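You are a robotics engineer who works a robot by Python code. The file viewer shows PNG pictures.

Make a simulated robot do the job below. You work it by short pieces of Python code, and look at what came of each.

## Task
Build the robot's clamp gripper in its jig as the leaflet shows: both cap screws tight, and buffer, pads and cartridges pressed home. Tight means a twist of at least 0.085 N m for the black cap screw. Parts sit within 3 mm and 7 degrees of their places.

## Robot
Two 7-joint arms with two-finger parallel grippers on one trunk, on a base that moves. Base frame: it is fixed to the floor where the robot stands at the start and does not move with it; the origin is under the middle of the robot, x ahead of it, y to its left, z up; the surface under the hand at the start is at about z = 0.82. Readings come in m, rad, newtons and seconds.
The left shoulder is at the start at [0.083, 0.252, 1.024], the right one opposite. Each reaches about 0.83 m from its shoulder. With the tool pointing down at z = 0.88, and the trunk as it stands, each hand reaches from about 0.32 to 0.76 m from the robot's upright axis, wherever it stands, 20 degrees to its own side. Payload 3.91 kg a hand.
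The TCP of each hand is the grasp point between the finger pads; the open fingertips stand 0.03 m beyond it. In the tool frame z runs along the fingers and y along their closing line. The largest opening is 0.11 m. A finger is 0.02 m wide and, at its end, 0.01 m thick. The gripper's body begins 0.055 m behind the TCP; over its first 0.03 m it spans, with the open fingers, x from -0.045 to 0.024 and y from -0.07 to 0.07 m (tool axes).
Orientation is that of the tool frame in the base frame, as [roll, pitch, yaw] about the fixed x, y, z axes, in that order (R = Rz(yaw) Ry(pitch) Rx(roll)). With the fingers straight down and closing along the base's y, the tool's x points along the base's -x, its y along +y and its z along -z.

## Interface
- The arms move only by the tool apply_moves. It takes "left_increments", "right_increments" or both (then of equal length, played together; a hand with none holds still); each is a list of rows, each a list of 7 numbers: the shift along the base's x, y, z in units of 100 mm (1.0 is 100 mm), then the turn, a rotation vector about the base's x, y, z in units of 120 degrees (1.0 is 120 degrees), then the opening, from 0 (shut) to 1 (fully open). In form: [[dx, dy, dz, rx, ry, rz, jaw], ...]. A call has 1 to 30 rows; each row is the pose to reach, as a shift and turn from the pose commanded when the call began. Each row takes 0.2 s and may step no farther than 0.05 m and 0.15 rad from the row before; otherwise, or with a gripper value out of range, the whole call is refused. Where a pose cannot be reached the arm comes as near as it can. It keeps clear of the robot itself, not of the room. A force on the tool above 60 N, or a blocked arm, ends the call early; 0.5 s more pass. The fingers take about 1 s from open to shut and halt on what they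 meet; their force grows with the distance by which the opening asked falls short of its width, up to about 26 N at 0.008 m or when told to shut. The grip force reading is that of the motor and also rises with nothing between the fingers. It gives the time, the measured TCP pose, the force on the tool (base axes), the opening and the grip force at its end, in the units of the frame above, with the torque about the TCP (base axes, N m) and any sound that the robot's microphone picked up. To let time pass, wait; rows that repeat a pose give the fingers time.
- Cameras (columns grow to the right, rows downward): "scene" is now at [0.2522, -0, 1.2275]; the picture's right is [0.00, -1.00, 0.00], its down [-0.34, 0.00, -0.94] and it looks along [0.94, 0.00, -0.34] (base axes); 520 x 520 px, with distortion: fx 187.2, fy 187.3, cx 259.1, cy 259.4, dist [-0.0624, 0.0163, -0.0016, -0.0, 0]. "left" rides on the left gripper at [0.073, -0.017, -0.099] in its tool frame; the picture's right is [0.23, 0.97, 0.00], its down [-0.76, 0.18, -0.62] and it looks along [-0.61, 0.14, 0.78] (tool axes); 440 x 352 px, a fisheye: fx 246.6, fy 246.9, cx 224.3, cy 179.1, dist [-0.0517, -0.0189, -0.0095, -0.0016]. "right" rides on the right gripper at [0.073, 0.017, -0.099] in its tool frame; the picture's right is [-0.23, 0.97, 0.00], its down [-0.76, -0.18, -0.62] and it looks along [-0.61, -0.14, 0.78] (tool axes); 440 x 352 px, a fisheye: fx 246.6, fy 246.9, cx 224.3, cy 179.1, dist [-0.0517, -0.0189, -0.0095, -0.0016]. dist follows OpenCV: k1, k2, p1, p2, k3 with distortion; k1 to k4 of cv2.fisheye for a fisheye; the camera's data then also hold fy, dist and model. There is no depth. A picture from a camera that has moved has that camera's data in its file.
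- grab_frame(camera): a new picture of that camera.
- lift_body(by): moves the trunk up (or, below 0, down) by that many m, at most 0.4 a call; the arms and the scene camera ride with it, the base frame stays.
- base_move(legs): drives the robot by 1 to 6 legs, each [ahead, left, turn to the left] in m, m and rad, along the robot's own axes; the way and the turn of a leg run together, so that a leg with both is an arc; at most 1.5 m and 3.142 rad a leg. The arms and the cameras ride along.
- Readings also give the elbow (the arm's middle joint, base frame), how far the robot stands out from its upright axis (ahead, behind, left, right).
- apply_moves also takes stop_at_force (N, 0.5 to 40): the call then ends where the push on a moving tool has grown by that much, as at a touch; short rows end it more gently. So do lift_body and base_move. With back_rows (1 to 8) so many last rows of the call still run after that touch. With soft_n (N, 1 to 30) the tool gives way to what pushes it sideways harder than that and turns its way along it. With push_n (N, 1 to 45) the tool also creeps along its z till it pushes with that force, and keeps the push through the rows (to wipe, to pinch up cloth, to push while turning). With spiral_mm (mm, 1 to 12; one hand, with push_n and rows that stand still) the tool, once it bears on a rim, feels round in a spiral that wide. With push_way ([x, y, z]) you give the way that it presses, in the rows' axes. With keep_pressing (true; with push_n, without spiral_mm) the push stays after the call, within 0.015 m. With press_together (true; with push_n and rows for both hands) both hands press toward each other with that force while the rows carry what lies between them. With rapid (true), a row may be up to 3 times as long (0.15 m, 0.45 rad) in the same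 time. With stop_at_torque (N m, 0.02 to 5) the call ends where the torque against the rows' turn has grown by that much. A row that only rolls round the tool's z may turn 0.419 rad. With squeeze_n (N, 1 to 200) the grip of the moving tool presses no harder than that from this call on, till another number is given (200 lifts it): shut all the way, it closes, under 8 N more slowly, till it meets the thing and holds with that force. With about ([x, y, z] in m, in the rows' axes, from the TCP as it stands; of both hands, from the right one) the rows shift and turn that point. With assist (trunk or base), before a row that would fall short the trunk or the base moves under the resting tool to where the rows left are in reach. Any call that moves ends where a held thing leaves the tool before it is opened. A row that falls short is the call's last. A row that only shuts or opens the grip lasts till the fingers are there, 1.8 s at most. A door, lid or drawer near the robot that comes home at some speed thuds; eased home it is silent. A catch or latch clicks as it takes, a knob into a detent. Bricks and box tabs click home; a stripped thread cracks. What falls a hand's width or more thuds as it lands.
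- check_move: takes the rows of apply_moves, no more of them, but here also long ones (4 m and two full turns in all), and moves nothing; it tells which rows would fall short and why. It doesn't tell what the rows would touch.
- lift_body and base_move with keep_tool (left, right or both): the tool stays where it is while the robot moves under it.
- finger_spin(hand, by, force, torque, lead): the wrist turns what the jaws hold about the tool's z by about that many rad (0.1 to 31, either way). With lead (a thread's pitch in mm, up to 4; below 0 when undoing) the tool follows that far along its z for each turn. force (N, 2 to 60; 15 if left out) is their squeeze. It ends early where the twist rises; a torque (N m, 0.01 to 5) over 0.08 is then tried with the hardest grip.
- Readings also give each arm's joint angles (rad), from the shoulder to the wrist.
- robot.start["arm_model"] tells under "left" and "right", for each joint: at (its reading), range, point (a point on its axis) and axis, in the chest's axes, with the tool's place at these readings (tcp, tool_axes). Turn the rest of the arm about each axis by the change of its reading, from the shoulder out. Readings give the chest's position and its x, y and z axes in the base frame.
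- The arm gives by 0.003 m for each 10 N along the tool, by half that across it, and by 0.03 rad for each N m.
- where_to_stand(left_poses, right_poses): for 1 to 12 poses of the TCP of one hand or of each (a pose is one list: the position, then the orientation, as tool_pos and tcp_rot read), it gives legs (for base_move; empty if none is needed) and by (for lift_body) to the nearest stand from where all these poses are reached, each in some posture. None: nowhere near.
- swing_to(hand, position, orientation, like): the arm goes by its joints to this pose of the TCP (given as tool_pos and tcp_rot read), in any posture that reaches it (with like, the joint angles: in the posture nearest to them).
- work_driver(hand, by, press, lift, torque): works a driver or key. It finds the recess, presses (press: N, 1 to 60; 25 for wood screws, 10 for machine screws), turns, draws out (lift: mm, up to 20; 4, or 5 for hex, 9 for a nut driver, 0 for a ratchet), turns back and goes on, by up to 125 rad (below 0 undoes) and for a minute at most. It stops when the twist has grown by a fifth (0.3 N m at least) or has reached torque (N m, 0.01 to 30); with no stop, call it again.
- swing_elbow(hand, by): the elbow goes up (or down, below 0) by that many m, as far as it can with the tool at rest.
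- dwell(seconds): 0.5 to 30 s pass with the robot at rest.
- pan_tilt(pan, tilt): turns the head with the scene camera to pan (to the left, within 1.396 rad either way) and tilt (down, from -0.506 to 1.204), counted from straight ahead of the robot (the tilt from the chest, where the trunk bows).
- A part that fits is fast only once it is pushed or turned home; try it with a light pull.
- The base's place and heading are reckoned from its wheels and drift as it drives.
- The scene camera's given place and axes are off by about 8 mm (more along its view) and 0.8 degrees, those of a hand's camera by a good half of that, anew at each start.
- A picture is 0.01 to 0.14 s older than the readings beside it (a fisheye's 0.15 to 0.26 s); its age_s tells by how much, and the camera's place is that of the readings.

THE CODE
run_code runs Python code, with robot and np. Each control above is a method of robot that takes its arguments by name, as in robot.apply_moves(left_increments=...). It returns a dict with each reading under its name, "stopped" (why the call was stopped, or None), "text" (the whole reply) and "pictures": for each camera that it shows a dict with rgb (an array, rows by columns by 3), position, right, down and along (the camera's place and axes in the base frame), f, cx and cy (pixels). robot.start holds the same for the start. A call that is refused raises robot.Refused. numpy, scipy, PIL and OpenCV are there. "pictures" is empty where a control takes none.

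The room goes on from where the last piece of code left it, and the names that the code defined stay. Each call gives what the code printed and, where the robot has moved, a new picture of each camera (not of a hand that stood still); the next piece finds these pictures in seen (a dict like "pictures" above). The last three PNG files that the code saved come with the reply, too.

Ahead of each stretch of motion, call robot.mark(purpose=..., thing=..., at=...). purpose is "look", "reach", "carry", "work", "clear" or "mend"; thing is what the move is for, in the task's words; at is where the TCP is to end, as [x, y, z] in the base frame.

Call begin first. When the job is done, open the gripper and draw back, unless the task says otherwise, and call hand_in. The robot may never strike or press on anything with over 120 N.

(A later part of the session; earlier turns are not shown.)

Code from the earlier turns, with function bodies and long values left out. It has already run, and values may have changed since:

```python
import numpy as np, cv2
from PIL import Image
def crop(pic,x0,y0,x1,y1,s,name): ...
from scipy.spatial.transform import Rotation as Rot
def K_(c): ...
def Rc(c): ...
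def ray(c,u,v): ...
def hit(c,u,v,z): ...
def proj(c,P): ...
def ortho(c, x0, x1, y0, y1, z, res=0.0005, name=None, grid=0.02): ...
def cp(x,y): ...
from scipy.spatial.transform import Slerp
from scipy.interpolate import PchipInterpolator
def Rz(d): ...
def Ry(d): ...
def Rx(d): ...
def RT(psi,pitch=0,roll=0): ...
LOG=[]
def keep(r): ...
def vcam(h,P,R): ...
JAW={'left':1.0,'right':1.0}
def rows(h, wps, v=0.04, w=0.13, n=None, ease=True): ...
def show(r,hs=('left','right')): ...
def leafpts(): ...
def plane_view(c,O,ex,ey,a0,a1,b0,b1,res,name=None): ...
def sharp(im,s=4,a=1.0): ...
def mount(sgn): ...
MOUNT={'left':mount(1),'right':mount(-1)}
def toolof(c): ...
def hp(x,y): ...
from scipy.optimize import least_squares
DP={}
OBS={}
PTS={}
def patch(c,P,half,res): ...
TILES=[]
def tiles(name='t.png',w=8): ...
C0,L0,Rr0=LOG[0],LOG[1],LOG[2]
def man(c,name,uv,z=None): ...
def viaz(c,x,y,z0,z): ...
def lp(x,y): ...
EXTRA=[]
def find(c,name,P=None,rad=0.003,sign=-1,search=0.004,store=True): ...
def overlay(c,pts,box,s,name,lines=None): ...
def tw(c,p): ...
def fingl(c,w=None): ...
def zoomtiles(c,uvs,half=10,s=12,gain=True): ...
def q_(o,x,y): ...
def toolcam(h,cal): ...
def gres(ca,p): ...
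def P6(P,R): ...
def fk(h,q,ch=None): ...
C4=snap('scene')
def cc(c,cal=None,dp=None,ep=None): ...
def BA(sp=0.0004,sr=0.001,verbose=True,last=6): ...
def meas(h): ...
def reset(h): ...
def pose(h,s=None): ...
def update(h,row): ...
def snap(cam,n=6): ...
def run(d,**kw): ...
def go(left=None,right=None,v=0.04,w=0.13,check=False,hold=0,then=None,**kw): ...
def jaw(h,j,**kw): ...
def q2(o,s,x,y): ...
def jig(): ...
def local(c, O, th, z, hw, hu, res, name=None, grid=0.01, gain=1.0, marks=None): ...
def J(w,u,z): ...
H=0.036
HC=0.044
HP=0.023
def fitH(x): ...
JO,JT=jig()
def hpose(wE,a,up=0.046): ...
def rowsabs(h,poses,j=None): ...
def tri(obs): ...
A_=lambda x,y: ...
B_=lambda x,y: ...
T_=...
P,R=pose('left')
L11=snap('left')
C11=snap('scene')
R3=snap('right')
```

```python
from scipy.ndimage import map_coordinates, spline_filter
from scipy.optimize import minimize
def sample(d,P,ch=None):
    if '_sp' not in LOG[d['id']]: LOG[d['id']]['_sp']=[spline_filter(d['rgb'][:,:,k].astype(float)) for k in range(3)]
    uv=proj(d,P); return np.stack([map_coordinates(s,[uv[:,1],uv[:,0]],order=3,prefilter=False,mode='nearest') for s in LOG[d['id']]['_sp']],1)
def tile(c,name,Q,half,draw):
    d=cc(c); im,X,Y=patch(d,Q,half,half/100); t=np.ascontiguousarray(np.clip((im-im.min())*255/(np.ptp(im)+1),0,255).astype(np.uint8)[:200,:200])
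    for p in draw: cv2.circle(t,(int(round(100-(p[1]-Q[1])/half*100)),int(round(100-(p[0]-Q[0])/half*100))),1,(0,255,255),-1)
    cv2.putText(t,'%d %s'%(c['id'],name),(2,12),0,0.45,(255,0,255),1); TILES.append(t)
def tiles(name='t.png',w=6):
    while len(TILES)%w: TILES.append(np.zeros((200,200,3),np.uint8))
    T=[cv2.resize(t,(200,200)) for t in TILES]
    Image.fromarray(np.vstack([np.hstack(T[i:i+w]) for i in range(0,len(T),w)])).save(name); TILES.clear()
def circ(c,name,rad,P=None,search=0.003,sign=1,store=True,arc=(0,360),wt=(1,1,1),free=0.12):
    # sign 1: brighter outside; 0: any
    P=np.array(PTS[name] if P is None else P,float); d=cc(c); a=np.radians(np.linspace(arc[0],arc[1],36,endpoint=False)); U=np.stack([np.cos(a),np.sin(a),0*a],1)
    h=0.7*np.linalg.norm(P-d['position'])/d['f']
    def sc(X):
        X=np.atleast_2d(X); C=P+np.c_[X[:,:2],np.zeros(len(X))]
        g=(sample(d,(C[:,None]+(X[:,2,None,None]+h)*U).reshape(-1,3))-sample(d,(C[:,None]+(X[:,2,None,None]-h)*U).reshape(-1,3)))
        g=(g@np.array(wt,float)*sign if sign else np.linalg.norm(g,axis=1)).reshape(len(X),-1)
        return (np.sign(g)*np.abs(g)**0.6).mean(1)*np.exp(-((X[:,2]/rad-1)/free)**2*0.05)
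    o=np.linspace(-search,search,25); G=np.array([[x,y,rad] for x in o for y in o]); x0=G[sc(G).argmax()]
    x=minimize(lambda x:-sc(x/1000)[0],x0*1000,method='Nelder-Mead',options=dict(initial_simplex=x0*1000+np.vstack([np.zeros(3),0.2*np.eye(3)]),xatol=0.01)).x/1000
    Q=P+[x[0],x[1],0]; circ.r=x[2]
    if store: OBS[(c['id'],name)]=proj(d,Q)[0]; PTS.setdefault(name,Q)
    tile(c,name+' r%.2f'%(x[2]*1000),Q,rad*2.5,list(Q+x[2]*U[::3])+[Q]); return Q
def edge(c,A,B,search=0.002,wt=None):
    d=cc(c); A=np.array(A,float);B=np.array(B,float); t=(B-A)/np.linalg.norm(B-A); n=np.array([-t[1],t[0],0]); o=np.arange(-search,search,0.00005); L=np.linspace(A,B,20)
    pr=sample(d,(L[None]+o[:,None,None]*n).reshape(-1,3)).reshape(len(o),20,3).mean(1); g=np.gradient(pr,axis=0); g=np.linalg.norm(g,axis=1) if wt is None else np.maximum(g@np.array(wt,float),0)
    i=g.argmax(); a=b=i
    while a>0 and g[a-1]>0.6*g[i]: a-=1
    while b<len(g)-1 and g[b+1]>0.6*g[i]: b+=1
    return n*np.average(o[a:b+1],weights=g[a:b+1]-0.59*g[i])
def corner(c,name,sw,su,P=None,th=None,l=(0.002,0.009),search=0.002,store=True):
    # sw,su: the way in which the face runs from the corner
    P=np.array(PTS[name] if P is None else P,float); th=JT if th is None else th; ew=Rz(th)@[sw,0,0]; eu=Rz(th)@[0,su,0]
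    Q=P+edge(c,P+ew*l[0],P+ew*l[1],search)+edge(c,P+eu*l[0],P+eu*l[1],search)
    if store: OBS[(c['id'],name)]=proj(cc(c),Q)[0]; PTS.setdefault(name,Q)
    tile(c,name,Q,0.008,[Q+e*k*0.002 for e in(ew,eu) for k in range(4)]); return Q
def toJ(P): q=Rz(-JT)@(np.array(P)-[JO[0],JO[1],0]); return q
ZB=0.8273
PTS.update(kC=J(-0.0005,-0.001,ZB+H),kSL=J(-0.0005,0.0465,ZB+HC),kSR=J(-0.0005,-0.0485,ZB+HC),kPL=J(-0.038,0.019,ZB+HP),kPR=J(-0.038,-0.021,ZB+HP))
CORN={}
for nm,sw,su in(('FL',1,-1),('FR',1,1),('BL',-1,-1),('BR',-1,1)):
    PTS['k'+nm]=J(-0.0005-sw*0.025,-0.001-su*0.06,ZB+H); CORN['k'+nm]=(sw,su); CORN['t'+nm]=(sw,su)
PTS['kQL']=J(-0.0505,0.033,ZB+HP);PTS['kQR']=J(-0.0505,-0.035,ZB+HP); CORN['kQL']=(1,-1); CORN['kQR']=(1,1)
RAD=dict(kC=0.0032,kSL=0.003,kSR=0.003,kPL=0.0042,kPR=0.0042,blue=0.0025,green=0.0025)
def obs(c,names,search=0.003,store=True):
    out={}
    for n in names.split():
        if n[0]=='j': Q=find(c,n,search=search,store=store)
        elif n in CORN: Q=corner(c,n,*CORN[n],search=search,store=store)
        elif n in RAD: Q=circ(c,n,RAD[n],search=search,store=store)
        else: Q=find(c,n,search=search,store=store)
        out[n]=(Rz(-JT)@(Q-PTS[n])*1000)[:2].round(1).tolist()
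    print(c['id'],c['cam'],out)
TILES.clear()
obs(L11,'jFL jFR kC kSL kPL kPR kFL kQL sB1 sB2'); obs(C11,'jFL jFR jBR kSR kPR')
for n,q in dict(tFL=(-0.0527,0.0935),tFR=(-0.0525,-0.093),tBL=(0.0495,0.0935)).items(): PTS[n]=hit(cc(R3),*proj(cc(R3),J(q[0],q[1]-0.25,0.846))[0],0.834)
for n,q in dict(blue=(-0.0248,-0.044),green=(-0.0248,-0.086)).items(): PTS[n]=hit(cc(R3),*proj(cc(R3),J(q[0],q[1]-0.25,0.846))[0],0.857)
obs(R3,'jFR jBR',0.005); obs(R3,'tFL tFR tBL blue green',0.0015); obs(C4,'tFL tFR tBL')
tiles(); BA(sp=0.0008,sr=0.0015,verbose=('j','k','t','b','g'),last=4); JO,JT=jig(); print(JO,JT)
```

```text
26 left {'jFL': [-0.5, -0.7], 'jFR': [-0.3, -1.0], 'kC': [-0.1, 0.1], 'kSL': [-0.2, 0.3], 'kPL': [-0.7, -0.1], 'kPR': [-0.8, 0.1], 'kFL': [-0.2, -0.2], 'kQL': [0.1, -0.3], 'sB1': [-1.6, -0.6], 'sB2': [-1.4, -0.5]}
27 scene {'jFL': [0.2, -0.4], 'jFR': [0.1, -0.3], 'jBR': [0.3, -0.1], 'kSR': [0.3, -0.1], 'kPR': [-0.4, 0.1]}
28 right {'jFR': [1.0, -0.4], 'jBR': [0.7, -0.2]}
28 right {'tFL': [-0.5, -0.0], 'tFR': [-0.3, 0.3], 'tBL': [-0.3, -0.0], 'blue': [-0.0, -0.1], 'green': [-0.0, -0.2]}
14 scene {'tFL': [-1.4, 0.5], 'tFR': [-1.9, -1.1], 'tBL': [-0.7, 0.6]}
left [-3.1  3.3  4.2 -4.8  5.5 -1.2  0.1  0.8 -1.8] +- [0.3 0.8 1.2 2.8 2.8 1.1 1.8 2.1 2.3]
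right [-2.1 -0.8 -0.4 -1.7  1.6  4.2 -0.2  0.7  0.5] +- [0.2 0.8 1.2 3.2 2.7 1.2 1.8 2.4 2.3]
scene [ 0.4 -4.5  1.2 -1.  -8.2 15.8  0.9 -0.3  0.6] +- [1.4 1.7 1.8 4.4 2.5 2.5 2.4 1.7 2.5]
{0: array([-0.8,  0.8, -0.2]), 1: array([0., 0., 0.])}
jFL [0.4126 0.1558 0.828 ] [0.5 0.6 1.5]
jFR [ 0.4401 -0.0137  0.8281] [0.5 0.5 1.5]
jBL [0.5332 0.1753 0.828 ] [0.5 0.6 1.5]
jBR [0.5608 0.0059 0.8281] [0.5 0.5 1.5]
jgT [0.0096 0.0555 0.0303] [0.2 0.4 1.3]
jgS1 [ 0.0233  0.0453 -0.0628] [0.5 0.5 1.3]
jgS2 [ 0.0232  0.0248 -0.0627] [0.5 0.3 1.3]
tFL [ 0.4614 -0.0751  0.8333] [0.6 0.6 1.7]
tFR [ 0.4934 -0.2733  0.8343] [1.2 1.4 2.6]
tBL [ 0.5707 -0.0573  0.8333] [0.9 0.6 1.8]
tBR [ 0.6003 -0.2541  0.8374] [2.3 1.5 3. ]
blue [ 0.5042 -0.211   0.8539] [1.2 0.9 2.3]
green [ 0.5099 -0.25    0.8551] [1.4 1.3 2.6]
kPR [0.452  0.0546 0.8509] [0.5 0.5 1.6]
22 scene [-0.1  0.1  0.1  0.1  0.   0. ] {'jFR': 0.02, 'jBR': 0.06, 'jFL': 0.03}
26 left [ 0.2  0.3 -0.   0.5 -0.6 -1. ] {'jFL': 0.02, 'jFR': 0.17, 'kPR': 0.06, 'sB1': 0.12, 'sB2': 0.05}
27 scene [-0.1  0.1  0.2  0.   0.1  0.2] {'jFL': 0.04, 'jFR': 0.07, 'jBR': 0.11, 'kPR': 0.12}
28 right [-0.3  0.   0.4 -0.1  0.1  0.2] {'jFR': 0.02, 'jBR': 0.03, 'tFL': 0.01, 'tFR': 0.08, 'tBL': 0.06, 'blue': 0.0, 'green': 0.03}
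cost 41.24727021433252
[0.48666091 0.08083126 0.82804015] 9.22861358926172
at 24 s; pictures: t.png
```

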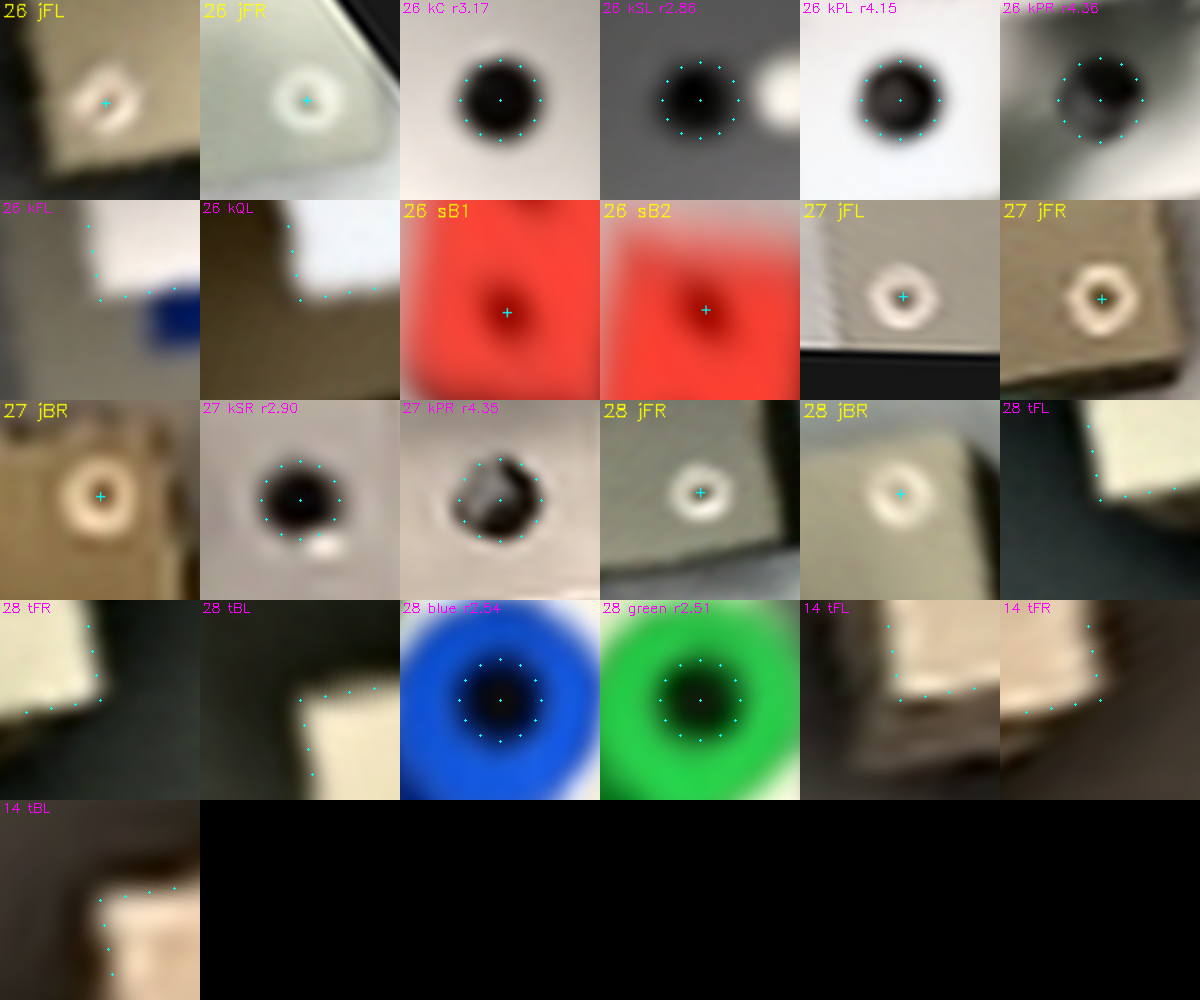

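```python
EXTRA.append(lambda ca,p:[(p[a][2]-p[b][2])/0.0003 for a,b in(('tFL','tFR'),('tFL','tBL'),('blue','green'))])
b0=circ(R3,'b0',0.007,J(-0.0295,-0.2505,0.8335),store=False,arc=(95,265)); print(toJ(b0),circ.r)
for z in(0.843,0.8455,0.848):
    b1=circ(R3,'b1',0.007,J(-0.0295,-0.2505,z),store=False,arc=(-85,85)); print(toJ(b1),circ.r)
for u in(-0.1705,-0.2105):
    print(toJ(circ(R3,'s0',0.0028,J(-0.0295,u,0.8335),store=False,arc=(130,280))),circ.r)
    for z in(0.845,0.848): print(toJ(circ(R3,'s1',0.0043,J(-0.0295,u,z),store=False,arc=(-50,110))),circ.r)
print(toJ(PTS['blue']),toJ(PTS['green']),toJ(pose('right')[0]))
tiles()
```

```text
[-0.02954973 -0.25065133  0.8335    ] 0.006791957934574727
[-0.02842535 -0.25077942  0.843     ] 0.006954797655844187
[-0.02963788 -0.25048603  0.8455    ] 0.006905686294288241
[-0.0308468  -0.25019658  0.848     ] 0.006851031610453994
[-0.03012265 -0.17018634  0.8335    ] 0.002800250943242065
[-0.02827152 -0.16915477  0.845     ] 0.0043364157917881235
[-0.02975139 -0.17033485  0.848     ] 0.004328236429337505
[-0.03005459 -0.21047351  0.8335    ] 0.0028067105536407713
[-0.02826106 -0.21010039  0.845     ] 0.004341952304714738
[-0.02972318 -0.21052845  0.848     ] 0.0043223515542478025
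[-0.02946908 -0.29083094  0.85390253] [-0.03007285 -0.33026928  0.85513684] [-0.02978038 -0.24793902  0.90997884]
at 24 s; pictures: t.png
```

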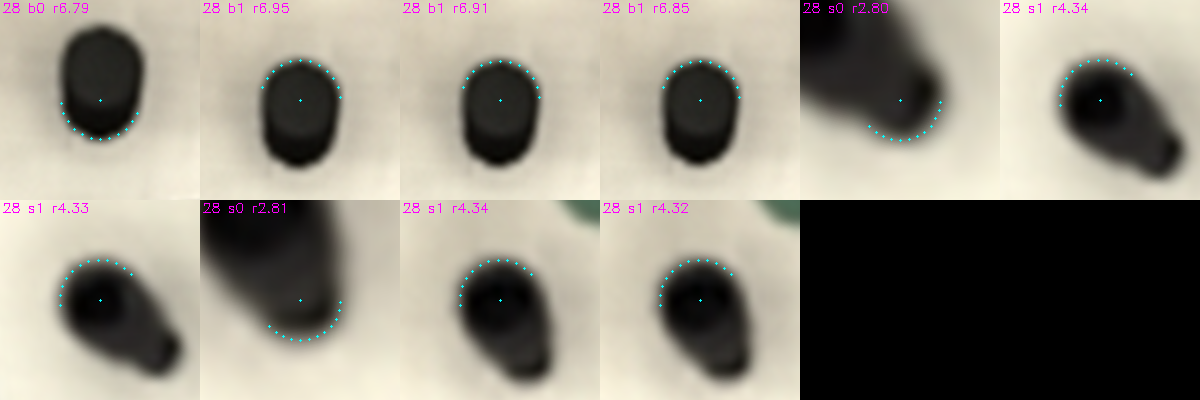

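```python
def rows(h,wps,v=0.04,w=0.13,n=None,ease=True):
    P0,Rs=pose(h); Ps=[P0];RR=[Rs];Js=[JAW[h]]
    for wp in wps:
        Ps.append(np.array(wp[0],float)); RR.append(RR[-1] if wp[1] is None else wp[1]); Js.append(Js[-1] if wp[2] is None else wp[2])
    T=[0]
    for i in range(1,len(Ps)):
        T.append(T[-1]+max(np.linalg.norm(Ps[i]-Ps[i-1])/v,Rot.from_matrix(RR[i]@RR[i-1].T).magnitude()/w,0.3,wps[i-1][3] if len(wps[i-1])>3 else 0))
    T=np.array(T); f=PchipInterpolator(T,np.array(Ps)); sl=Slerp(T,Rot.from_matrix(np.array(RR)))
    N=n or int(np.ceil(T[-1]+(2.3 if T[-1]>1.2 else 1)))
    while True:
        sp=np.ones(N)
        if N>=4: sp[0]=0.5; sp[-1]=0.04; sp[-2]=0.3; sp[-3]=0.7
        elif N>=2: sp[-1]=0.1
        t=np.minimum(np.cumsum(sp)/sp.sum()*T[-1],T[-1])
        pp=f(t)-P0; rr=(sl(t)*Rot.from_matrix(Rs).inv())
        dp=np.linalg.norm(np.diff(np.vstack([[0,0,0],pp]),axis=0),axis=1).max()
        al=Rot.concatenate([Rot.identity(),rr]); dr=(al[1:]*al[:-1].inv()).magnitude().max()
        if (dp<0.0495 and dr<0.148) or n: break
        N+=1
    rv=rr.as_rotvec()
    for i in range(1,N):
        if np.linalg.norm(rv[i]-rv[i-1])>3: a=np.linalg.norm(rv[i]); rv[i]=rv[i]/a*(a-2*np.pi)
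    return np.hstack([pp*10,rv/np.radians(120),np.interp(t,T,Js)[:,None]]).tolist()
sB=(PTS['sB1']+PTS['sB2'])/2; dB=PTS['sB2']-PTS['sB1']; aB=np.degrees(np.arctan2(dB[1],dB[0])); print(sB,aB)
g=J(-0.0296,-0.2505,0.8655)-DP[R3['id']][:3]*[1,1,0]
robot.mark(purpose='reach',thing='buffer',at=g.tolist())
r=go(left=[([0.56,0.15,0.945],RT(65),0.7),([sB[0]-0.01,sB[1],0.915],RT(aB+3),0.42),([sB[0],sB[1],0.885],RT(aB),0.4)],right=[(g+[0,0,0.02],RT(JT),None),(g,RT(JT),0.25)])
R4=snap('right'); L12=snap('left'); C12=snap('scene')
def intool(c,P): d=dict(c); return c['tR'].T@(np.array(P)-c['tp']-DP.get(c['id'],np.zeros(6))[:3])
b1=circ(R4,'b1',0.007,J(-0.0295,-0.2505,0.8455),store=False,arc=(-85,85)); b0=circ(R4,'b0',0.007,J(-0.0295,-0.2505,0.8335),store=False,arc=(95,265)); print(intool(R4,b1),intool(R4,b0))
obs(C12,'jFL jFR jBL jBR kC kSL kSR kPL kPR kFL kBR kQL kQR'); obs(L12,'sB1 sB2'); obs(R4,'tFL tFR green')
tiles()
```

```text
[0.72519267 0.22674616 0.82535429] -9.185914470731518
   left read-aim mm [-0.9 -0.2 -0.1] [-0.3  1.  -0.9] deg [-0.05 -0.03 -0.11]
   right read-aim mm [ 0.4 -0.   0.5] [ 1.2 -1.4  0.4] deg [-0.01  0.24 -0.12]
t 27.7 stopped: None
left [0.7249 0.2269 0.8848] psi,pitch,roll [-9.24  0.02 -0.02] F [-0.6, -0.2, 0.7] T [0.0, 0.01, 0.0] w 0.0437 grip 0.0 q [2.224, 0.426, -1.51, 0.976, -1.578, 1.665, -2.752]
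right [ 0.4982 -0.1715  0.8657] psi,pitch,roll [ 9.18 -0.1   0.01] F [-0.6, -0.5, 2.3] T [0.02, -0.02, 0.0] w 0.0293 grip 0.0 q [2.135, 0.763, -1.433, 2.08, -1.534, 1.684, -1.981]
  > left joints allow a turn about the tool's z of: [0.175, -5.76]
  > right joints allow a turn about the tool's z of: [4.887, -0.873]
[0.00037517 0.00189668 0.02017564] [0.00050741 0.00199656 0.0321759 ]
31 scene {'jFL': [-0.0, -0.2], 'jFR': [0.1, -0.2], 'jBL': [-0.0, -0.2], 'jBR': [0.1, -0.1], 'kC': [0.3, 0.5], 'kSL': [0.0, 0.7], 'kSR': [0.5, 0.1], 'kPL': [-0.4, 0.4], 'kPR': [-0.5, 0.2], 'kFL': [0.0, -0.0], 'kBR': [0.8, 0.2], 'kQL': [0.1, 0.2], 'kQR': [0.3, -0.2]}
30 left {'sB1': [2.3, -0.3], 'sB2': [2.1, 0.1]}
29 right {'tFL': [0.0, 1.0], 'tFR': [0.0, 2.5], 'green': [-0.3, 2.4]}
at 28 s; pictures: scene, right, left, t.png
```

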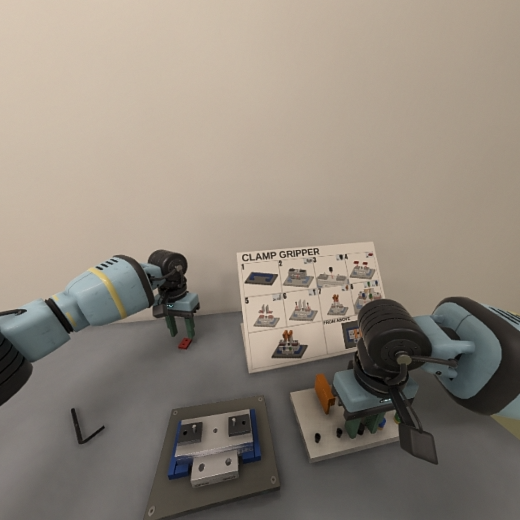

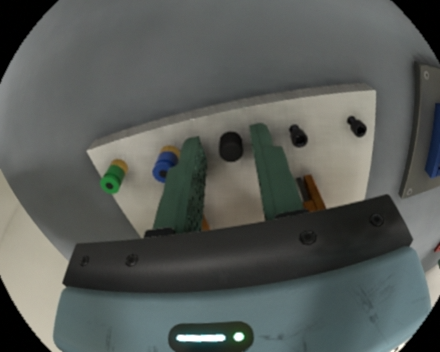

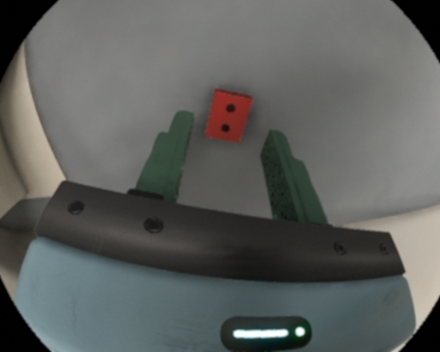

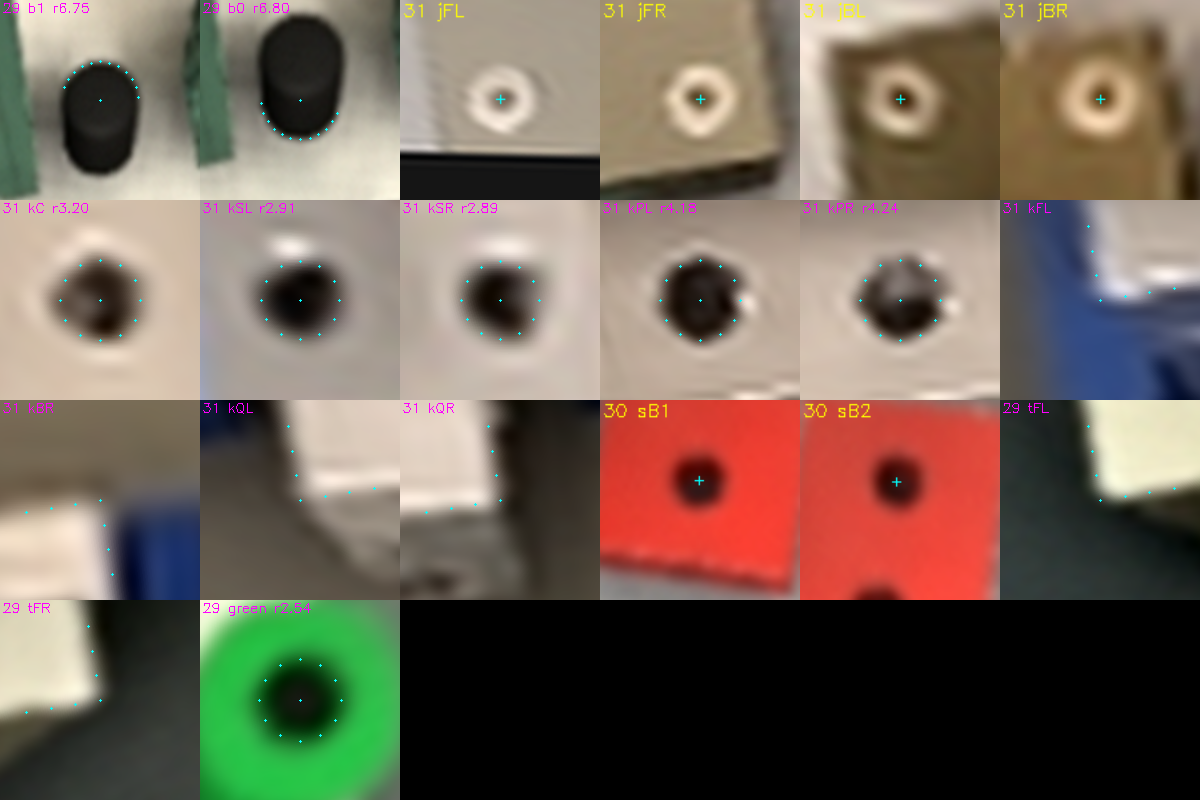

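```python
P,R=pose('right'); g=P+R@[0.0004,0.0019,0]
r=run({'right':rowsabs('right',[(g,None,0.19),(g,None,0.0)])})
R5=snap('right')
obs(R5,'tFL tFR green jFR jBR'); BA(sp=0.001,sr=0.0015,verbose=('j','k','t','b','g','s'),last=5); JO,JT=jig(); print(JO,JT)
b1=circ(R5,'b1',0.007,J(-0.0295,-0.2505,0.8455),store=False,arc=(-60,70)); b0=circ(R5,'b0',0.007,J(-0.0295,-0.2505,0.8335),store=False,arc=(120,250)); print(intool(R5,b1),intool(R5,b0))
tiles(); print(r['text'])
```

```text
right read-aim mm [-0.5 -1.3  0.8] [ 0.1 -0.6  1.5] deg [-0.02  0.1  -0.08]
t 28.4 stopped: None
right [ 0.4975 -0.17    0.866 ] psi,pitch,roll [ 9.16 -0.13  0.01] F [-0.1, 0.6, 2.8] T [-0.01, -0.02, 0.01] w 0.0123 grip 26.5 q [2.133, 0.759, -1.433, 2.082, -1.534, 1.684, -1.976]
  > right joints allow a turn about the tool's z of: [4.887, -0.873]
32 right {'tFL': [0.1, 1.1], 'tFR': [0.1, 2.0], 'green': [0.1, 2.1], 'jFR': [0.1, 0.8], 'jBR': [-0.6, 0.5]}
left [-3.   3.3  4.1 -5.4  4.8 -1.1  0.4  1.  -1.7] +- [0.3 0.8 1.2 2.8 2.8 1.1 1.8 2.1 2.3]
right [-2.1 -0.8 -0.6 -1.7  2.   4.5  0.1  0.7  0.2] +- [0.2 0.8 1.3 3.1 2.6 1.1 1.8 2.4 2.3]
scene [ 0.6 -4.4  1.7 -0.9 -8.9 17.3  0.8 -0.8  0.6] +- [1.4 1.7 1.8 4.3 2.3 2.3 2.3 1.6 2.5]
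{0: array([-0.6,  1. , -0.3]), 1: array([0., 0., 0.])}
jFL [0.4129 0.1561 0.8282] [0.5 0.6 1.5]
jFR [ 0.4403 -0.0133  0.8283] [0.5 0.5 1.5]
jBL [0.5334 0.1755 0.8282] [0.6 0.6 1.5]
jBR [0.5609 0.0062 0.8283] [0.6 0.5 1.5]
sB1 [0.7178 0.2282 0.8254] [0.7 0.7 1.6]
sB2 [0.7335 0.2258 0.8254] [0.8 0.7 1.6]
sA1 [0.3266 0.402  0.8254] [1.  1.3 1.6]
sA2 [0.324  0.4179 0.8254] [1.1 1.3 1.6]
jgT [0.0096 0.0554 0.0302] [0.2 0.4 1.4]
jgS1 [ 0.0234  0.0451 -0.063 ] [0.5 0.5 1.3]
jgS2 [ 0.0234  0.0247 -0.063 ] [0.5 0.3 1.3]
tFL [ 0.4615 -0.0746  0.8337] [0.6 0.5 1.5]
tFR [ 0.4938 -0.2729  0.8337] [0.7 0.8 1.6]
tBL [ 0.5707 -0.0569  0.8337] [0.8 0.5 1.6]
tBR [ 0.6003 -0.2534  0.8374] [2.1 1.4 2.8]
blue [ 0.5041 -0.2102  0.8545] [0.9 0.7 1.8]
green [ 0.5105 -0.2496  0.8545] [0.9 0.9 1.8]
kC [0.4865 0.0808 0.8634] [0.5 0.6 1.7]
kSL [0.4788 0.1281 0.8712] [0.5 0.7 1.6]
kSR [0.493  0.0333 0.8742] [242.9  43.5 463. ]
kPL [0.4458 0.0945 0.8503] [0.5 0.6 1.6]
kPR [0.4521 0.0549 0.8507] [0.5 0.5 1.6]
kFL [0.4522 0.1358 0.8634] [0.5 0.7 1.6]
kQL [0.4319 0.1064 0.8499] [0.5 0.6 1.6]
28 right [-0.1  0.6  0.2 -0.   0.1  0.3] {'jFR': 0.01, 'jBR': 0.07, 'tFL': 0.03, 'tFR': 0.06, 'tBL': 0.06, 'blue': 0.01, 'green': 0.07}
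29 right [ 0.  -0.8  0.7 -0.4 -0.1 -0.3] {'tFL': 0.01, 'tFR': 0.1, 'green': 0.05}
30 left [-1.6  0.1 -0.3  0.   0.5 -0. ] {'sB1': 0.18, 'sB2': 0.14}
31 scene [ 0.1  0.   0.2  0.2  0.2 -0.1] {'jFL': 0.05, 'jFR': 0.13, 'jBL': 0.06, 'jBR': 0.06, 'kC': 0.06, 'kSL': 0.02, 'kSR': 0.06, 'kPL': 0.05, 'kPR': 0.22, 'kFL': 0.09, 'kQL': 0.02}
32 right [-0.  -0.9  0.4  0.3 -0.4 -0.4] {'tFL': 0.02, 'tFR': 0.1, 'green': 0.14, 'jFR': 0.01, 'jBR': 0.1}
cost 43.321646000287316
[0.4868656  0.08112508 0.82825218] 9.19844236669774
[-0.00096584 -0.00097076  0.02091367] [-0.00015683 -0.00063005  0.03291558]
time: 28.4
left_tool_pos: [0.7248, 0.2276, 0.8843]
left_tcp_rot: [-3.14, 0.002, 2.981]
left_contact_force: [-0.1, 0.0, 0.3]
left_wrist_torque: [0.0, 0.02, 0.02]
left_gripper_width: 0.0437
left_finger_force: 0.0
left_joint angles: [2.224, 0.426, -1.51, 0.977, -1.578, 1.665, -2.751]
left_elbow: [0.4505, 0.3634, 1.0444]
right_tool_pos: [0.4976, -0.1703, 0.8672]
right_tcp_rot: [3.141, -0.003, -2.983]
right_contact_force: [-0.1, 0.6, 2.8]
right_wrist_torque: [-0.01, -0.02, 0.01]
right_gripper_width: 0.0123
right_finger_force: 26.5
right_joint angles: [2.133, 0.759, -1.433, 2.082, -1.534, 1.684, -1.976]
right_elbow: [0.3958, -0.4602, 1.0201]
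right joints allow a turn about the tool's z of: [4.887, -0.873]
trunk travel left (down, up): [-0.285, 0.229]
robot x, y, heading: [0.0498, 0.0015, -0.0]
stands out: [0.725, 0.318, 0.431, 0.527]
chest position: [0.1158, 0.0006, 1.0375]
chest axes: [[0.826, 0.0, -0.5636], [0.0, 1.0, 0.0], [0.5636, 0.0, 0.826]]
head pan, tilt: [0.0, 0.351]
at 28 s; pictures: scene, right, t.png
```

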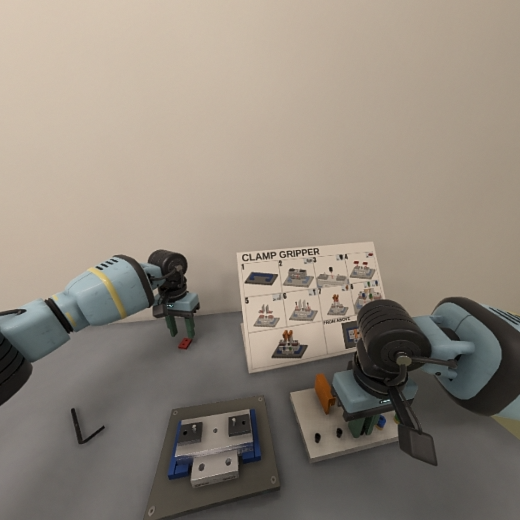

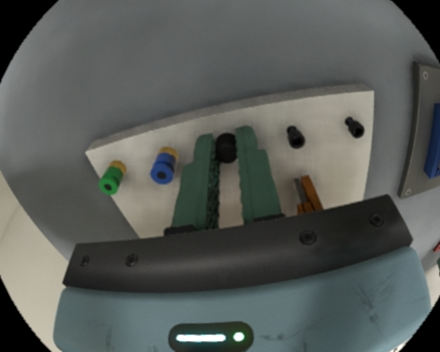

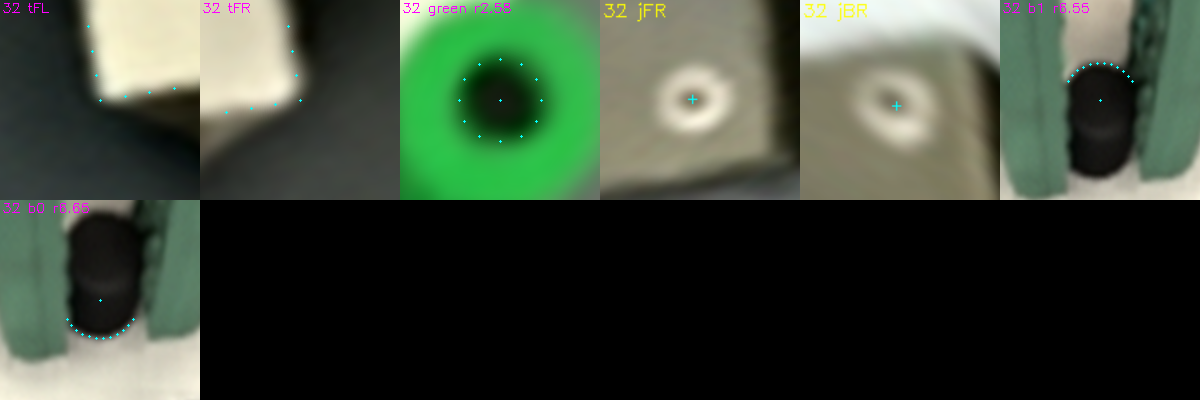

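```python
PTS['kSR']=hit(cc(C12),*OBS[(31,'kSR')],0.8712)
EXTRA.append(lambda ca,p:[(p[a][2]-p[b][2])/0.0002 for a,b in(('kSL','kSR'),('kPL','kPR'),('kC','kFL'))])
P,R=pose('right'); k=PTS['kC'].copy()
robot.mark(purpose='carry',thing='buffer',at=[k[0],k[1],0.896])
r=go(right=[(P+[0,0,0.02],None,None,1.5),(P+[-0.002,0.03,0.065],None,None),([k[0],k[1]-0.02,0.94],RT(JT),None),([k[0],k[1],0.912],RT(JT),None,1.5)])
R6=snap('right'); C13=snap('scene')
obs(R6,'jFL jFR kPL kPR kSL kSR kFL kQL kQR'); tiles()
crop(R6,150,70,310,200,7,'a.png')
```

```text
right read-aim mm [ 0.  -1.5 -0.6] [ 0.9 -2.2 -1.7] deg [ 0.16 -0.11  0.28]
t 31.2 stopped: None
right [0.4867 0.08   0.9115] psi,pitch,roll [9.32 0.06 0.06] F [-0.1, 0.1, 1.0] T [0.0, -0.02, -0.02] w 0.0123 grip 26.4 q [2.274, 0.014, -1.456, 1.597, -1.464, 1.681, -1.714]
  > right joints allow a turn about the tool's z of: [5.061, -1.222]
33 right {'jFL': [0.4, 1.3], 'jFR': [-0.0, 0.6], 'kPL': [0.3, 0.8], 'kPR': [0.0, 0.6], 'kSL': [0.8, 1.2], 'kSR': [0.4, 0.0], 'kFL': [0.4, 1.0], 'kQL': [0.3, 0.8], 'kQR': [0.7, 0.9]}
at 31 s; pictures: scene, right, t.png, a.png
```

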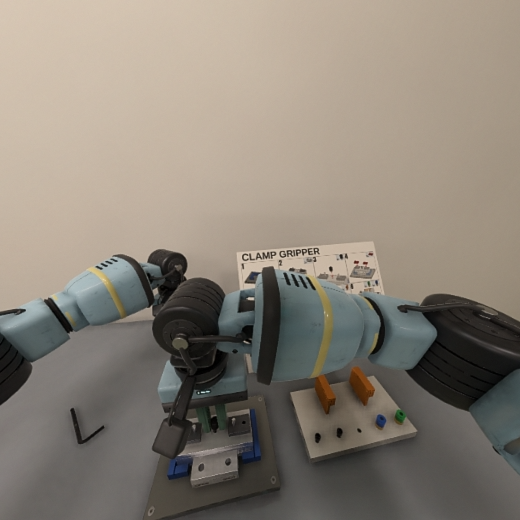

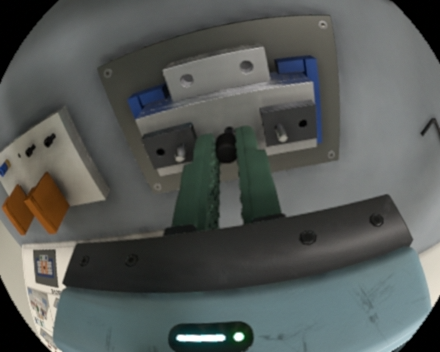

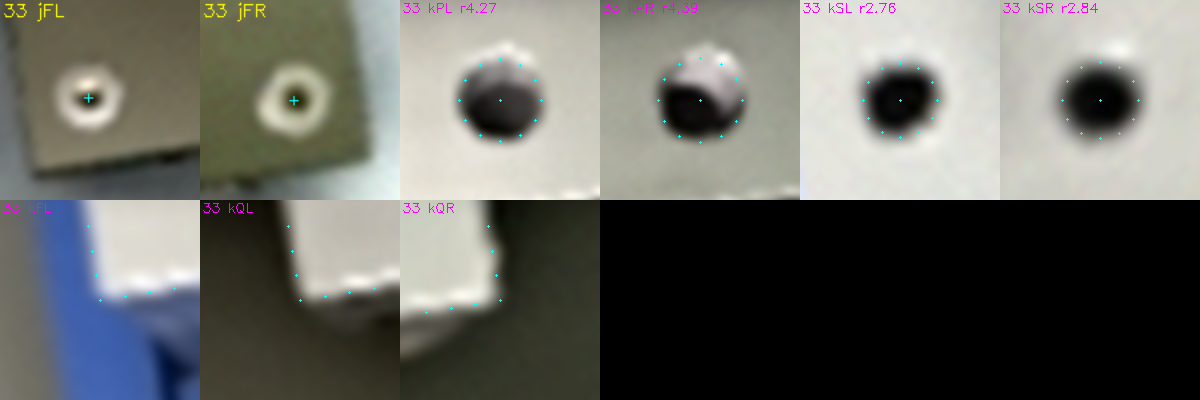

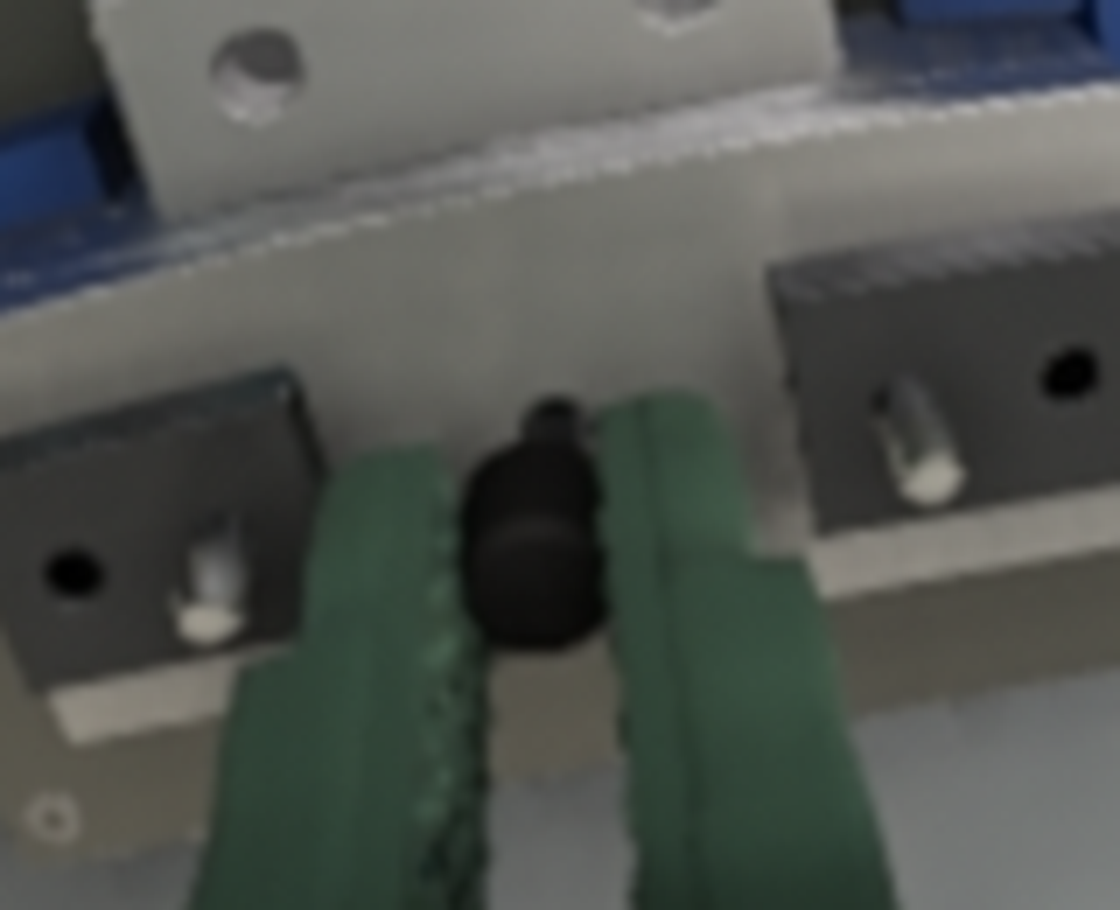

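```python
obs(R6,'jBL jBR tFL tBL')
for n,q,q_s in(('kNL',(928,483),0),('kNR',(207,621),0)):
    man(R6,n,q2((150,70),7,*q),0.887)
    for z in(0.885,0.887,0.889): print(n,toJ(hit(cc(R6),*OBS[(R6['id'],n)],z)))
BA(sp=0.001,sr=0.0015,verbose=('k',),last=2); JO,JT=jig(); print(JO,JT)
def cr(c): return Rot.from_rotvec(DP.get(c['id'],np.zeros(6))[3:]).as_matrix()@c['tR']
def ct(c): return c['tp']+DP.get(c['id'],np.zeros(6))[:3]+(c['tR']-cr(c))@MOUNT[c['cam']][0]
def intool(c,P): return cr(c).T@(np.array(P)-ct(c))
def tw(c,p): return ct(c)+np.array(p,float)@cr(c).T
b1=circ(R6,'b1',0.0068,tw(R6,[0,0,0.0208]),store=False,arc=(-65,80),free=0.02); b0=circ(R6,'b0',0.0068,tw(R6,[0,0,0.0328]),store=False,arc=(115,265),free=0.02); print(intool(R6,b1),intool(R6,b0),intool(R6,PTS['kC']))
def ring(P,r,R=np.eye(3)): a=np.linspace(0,2*np.pi,25); return np.array(P)+r*np.stack([np.cos(a),np.sin(a),0*a],1)@R.T
overlay(R6,[],(195,110,265,175),14,'a.png',[ring(PTS['kC'],0.0032),ring(tw(R6,[0,0,0.0328]),0.007),ring(tw(R6,[0,0,0.0208]),0.007)]+fingl(R6)); tiles()
for n in PTS:
    if n[0]=='k': print(n,toJ(PTS[n]).round(4))
```

```text
33 right {'jBL': [0.3, 0.9], 'jBR': [0.0, 0.0], 'tFL': [-0.4, 0.1], 'tBL': [-0.3, -0.3]}
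kNL [0.00099341 0.03193742 0.885     ]
kNL [-0.00021705  0.03164779  0.887     ]
kNL [-0.00142751  0.03135817  0.889     ]
kNR [ 0.00050353 -0.0318752   0.885     ]
kNR [-0.00069912 -0.03114707  0.887     ]
kNR [-0.00190177 -0.03041894  0.889     ]
left [-3.   3.4  4.  -5.2  4.6 -0.8  0.9  0.8 -1.3] +- [0.2 0.8 1.2 2.7 2.7 1.1 1.7 2.1 2.3]
right [-2.2 -0.7 -0.6 -0.6  2.2  4.2  0.4  0.5 -0.3] +- [0.2 0.8 1.2 2.7 2.5 1.1 1.6 2.2 2.1]
scene [ 0.8 -4.9  2.  -1.8 -9.3 18.6 -0.2 -1.4  0.3] +- [1.2 1.6 1.6 3.7 2.2 2.2 2.3 1.5 2.3]
{0: array([-0.6,  1.1, -0.4]), 1: array([0., 0., 0.])}
kC [0.4866 0.081  0.8634] [0.5 0.5 1.5]
kSL [0.479  0.1283 0.8714] [0.5 0.5 1.5]
kSR [0.4944 0.0335 0.8714] [0.6 0.5 1.5]
kPL [0.4458 0.0946 0.8505] [0.5 0.5 1.5]
kPR [0.4521 0.0551 0.8506] [0.5 0.5 1.5]
kFL [0.4523 0.136  0.8634] [0.5 0.6 1.5]
kQL [0.4319 0.1065 0.8501] [0.5 0.5 1.5]
kQR [0.4428 0.039  0.8501] [0.6 0.5 1.8]
32 right [-0.1 -0.8  0.3  0.3 -0.3 -0.7] {'tFL': 0.01, 'tFR': 0.09, 'green': 0.14, 'jFR': 0.04, 'jBR': 0.07}
33 right [ 0.1 -0.6 -0.6 -0.4 -0.3  1.2] {'jFL': 0.16, 'jFR': 0.18, 'kPL': 0.02, 'kPR': 0.12, 'kSL': 0.21, 'kSR': 0.07, 'kFL': 0.04, 'kQL': 0.06, 'kQR': 0.05, 'jBL': 0.17, 'jBR': 0.14, 'tFL': 0.05, 'tBL': 0.13}
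cost 47.88969205308437
[0.48680784 0.08125689 0.82819016] 9.147296073315127
[-0.00054439 -0.00101119  0.02080007] [-0.00013512 -0.0006209   0.03279979] [0.00003361 0.00151979 0.04747262]
kC [-0.0002 -0.0003  0.8634]
kSL [-0.0002  0.0477  0.8714]
kSR [-0.     -0.0483  0.8714]
kPL [-0.0384  0.0197  0.8505]
kPR [-0.0384 -0.0204  0.8506]
kFL [-0.0254  0.0596  0.8634]
kFR [-0.0259 -0.0611  0.8633]
kBL [0.0241 0.0589 0.8633]
kBR [ 0.0241 -0.0611  0.8633]
kQL [-0.0502  0.0337  0.8501]
kQR [-0.0502 -0.0347  0.8501]
kNL [-0.0002  0.0315  0.887 ]
kNR [-0.0006 -0.0313  0.887 ]
at 31 s; pictures: a.png, t.png
```

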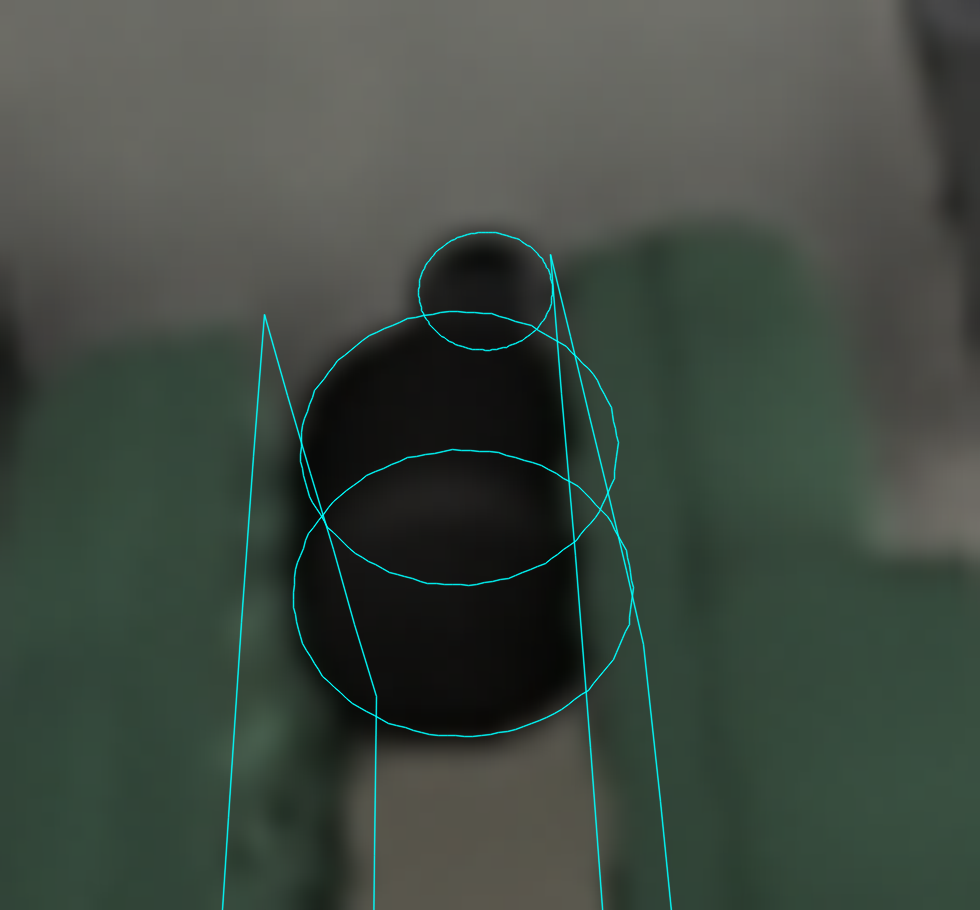

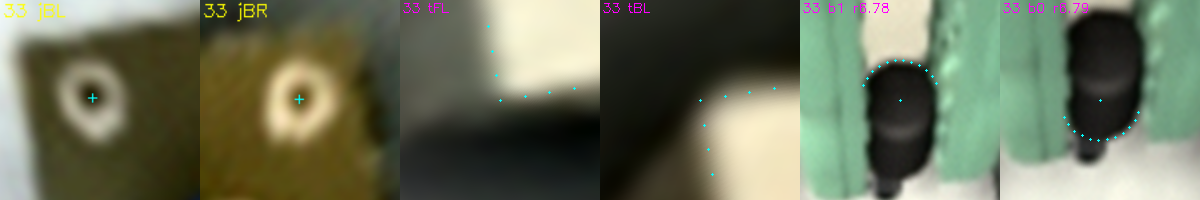

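```python
P,R=pose('right'); g=P+R@[0.0002,0.0017,0]; g[2]=P[2]
robot.mark(purpose='work',thing='buffer',at=(g-[0,0,0.015]).tolist())
r=run({'right':rowsabs('right',[(g-[0,0,d],RT(JT)) for d in(0.002,0.004,0.007,0.010,0.013,0.0155)])},stop_at_force=6)
R7=snap('right')
def loc(c,names,search=0.003,sp=0.002):
    # fix this picture's pose on known marks
    obs(c,names,search); ns=names.split()
    f=lambda x:np.concatenate([(proj(cc(c,dp=x),[PTS[n] for n in ns])-[OBS[(c['id'],n)] for n in ns]).ravel()/0.25,x/([sp]*3+[0.002]*3)])
    s=least_squares(f,np.zeros(6),x_scale=0.001,loss='soft_l1',f_scale=1.5); DP[c['id']]=s.x; print('  dp',(s.x*1000).round(1),'res',dict(zip(ns,np.linalg.norm(s.fun[:-6].reshape(-1,2),axis=1).__mul__(0.25).round(2).tolist())))
    if c['cam']!='scene': print('  tool in jig',toJ(ct(c)).round(4),'tip',toJ(tw(c,[0,0,0.0328])).round(4))
loc(R7,'jFL jFR kPL kPR kSL kSR kFL jBL jBR'); TILES.clear()
crop(R7,150,70,310,200,7,'a.png')
```

```text
right read-aim mm [0.3 1.  0. ] [ 0.3 -0.   0.3] deg [ 0.13 -0.05 -0.19]
t 32.7 stopped: None
right [0.4863 0.0818 0.896 ] psi,pitch,roll [9.09 0.02 0.04] F [0.0, -0.4, 0.8] T [-0.02, -0.04, 0.05] w 0.0123 grip 26.1 q [2.253, 0.01, -1.475, 1.6, -1.485, 1.663, -1.702]
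  > right joints allow a turn about the tool's z of: [4.712, -1.222]
35 right {'jFL': [-0.7, -0.8], 'jFR': [0.1, 2.4], 'kPL': [-0.9, 0.3], 'kPR': [-0.8, 1.1], 'kSL': [-2.3, -0.2], 'kSR': [-1.8, 2.1], 'kFL': [-1.5, -0.6], 'jBL': [-2.9, -0.5], 'jBR': [-2.1, 2.2]}
  dp [ 0.4 -0.3  3.1  0.4  0.8 -3. ] res {'jFL': 0.22, 'jFR': 0.34, 'kPL': 0.09, 'kPR': 0.17, 'kSL': 0.21, 'kSR': 0.09, 'kFL': 0.11, 'jBL': 0.09, 'jBR': 0.31}
  tool in jig [-0.0002  0.      0.8991] tip [-0.0002  0.      0.8663]
at 33 s; pictures: scene, right, a.png
```

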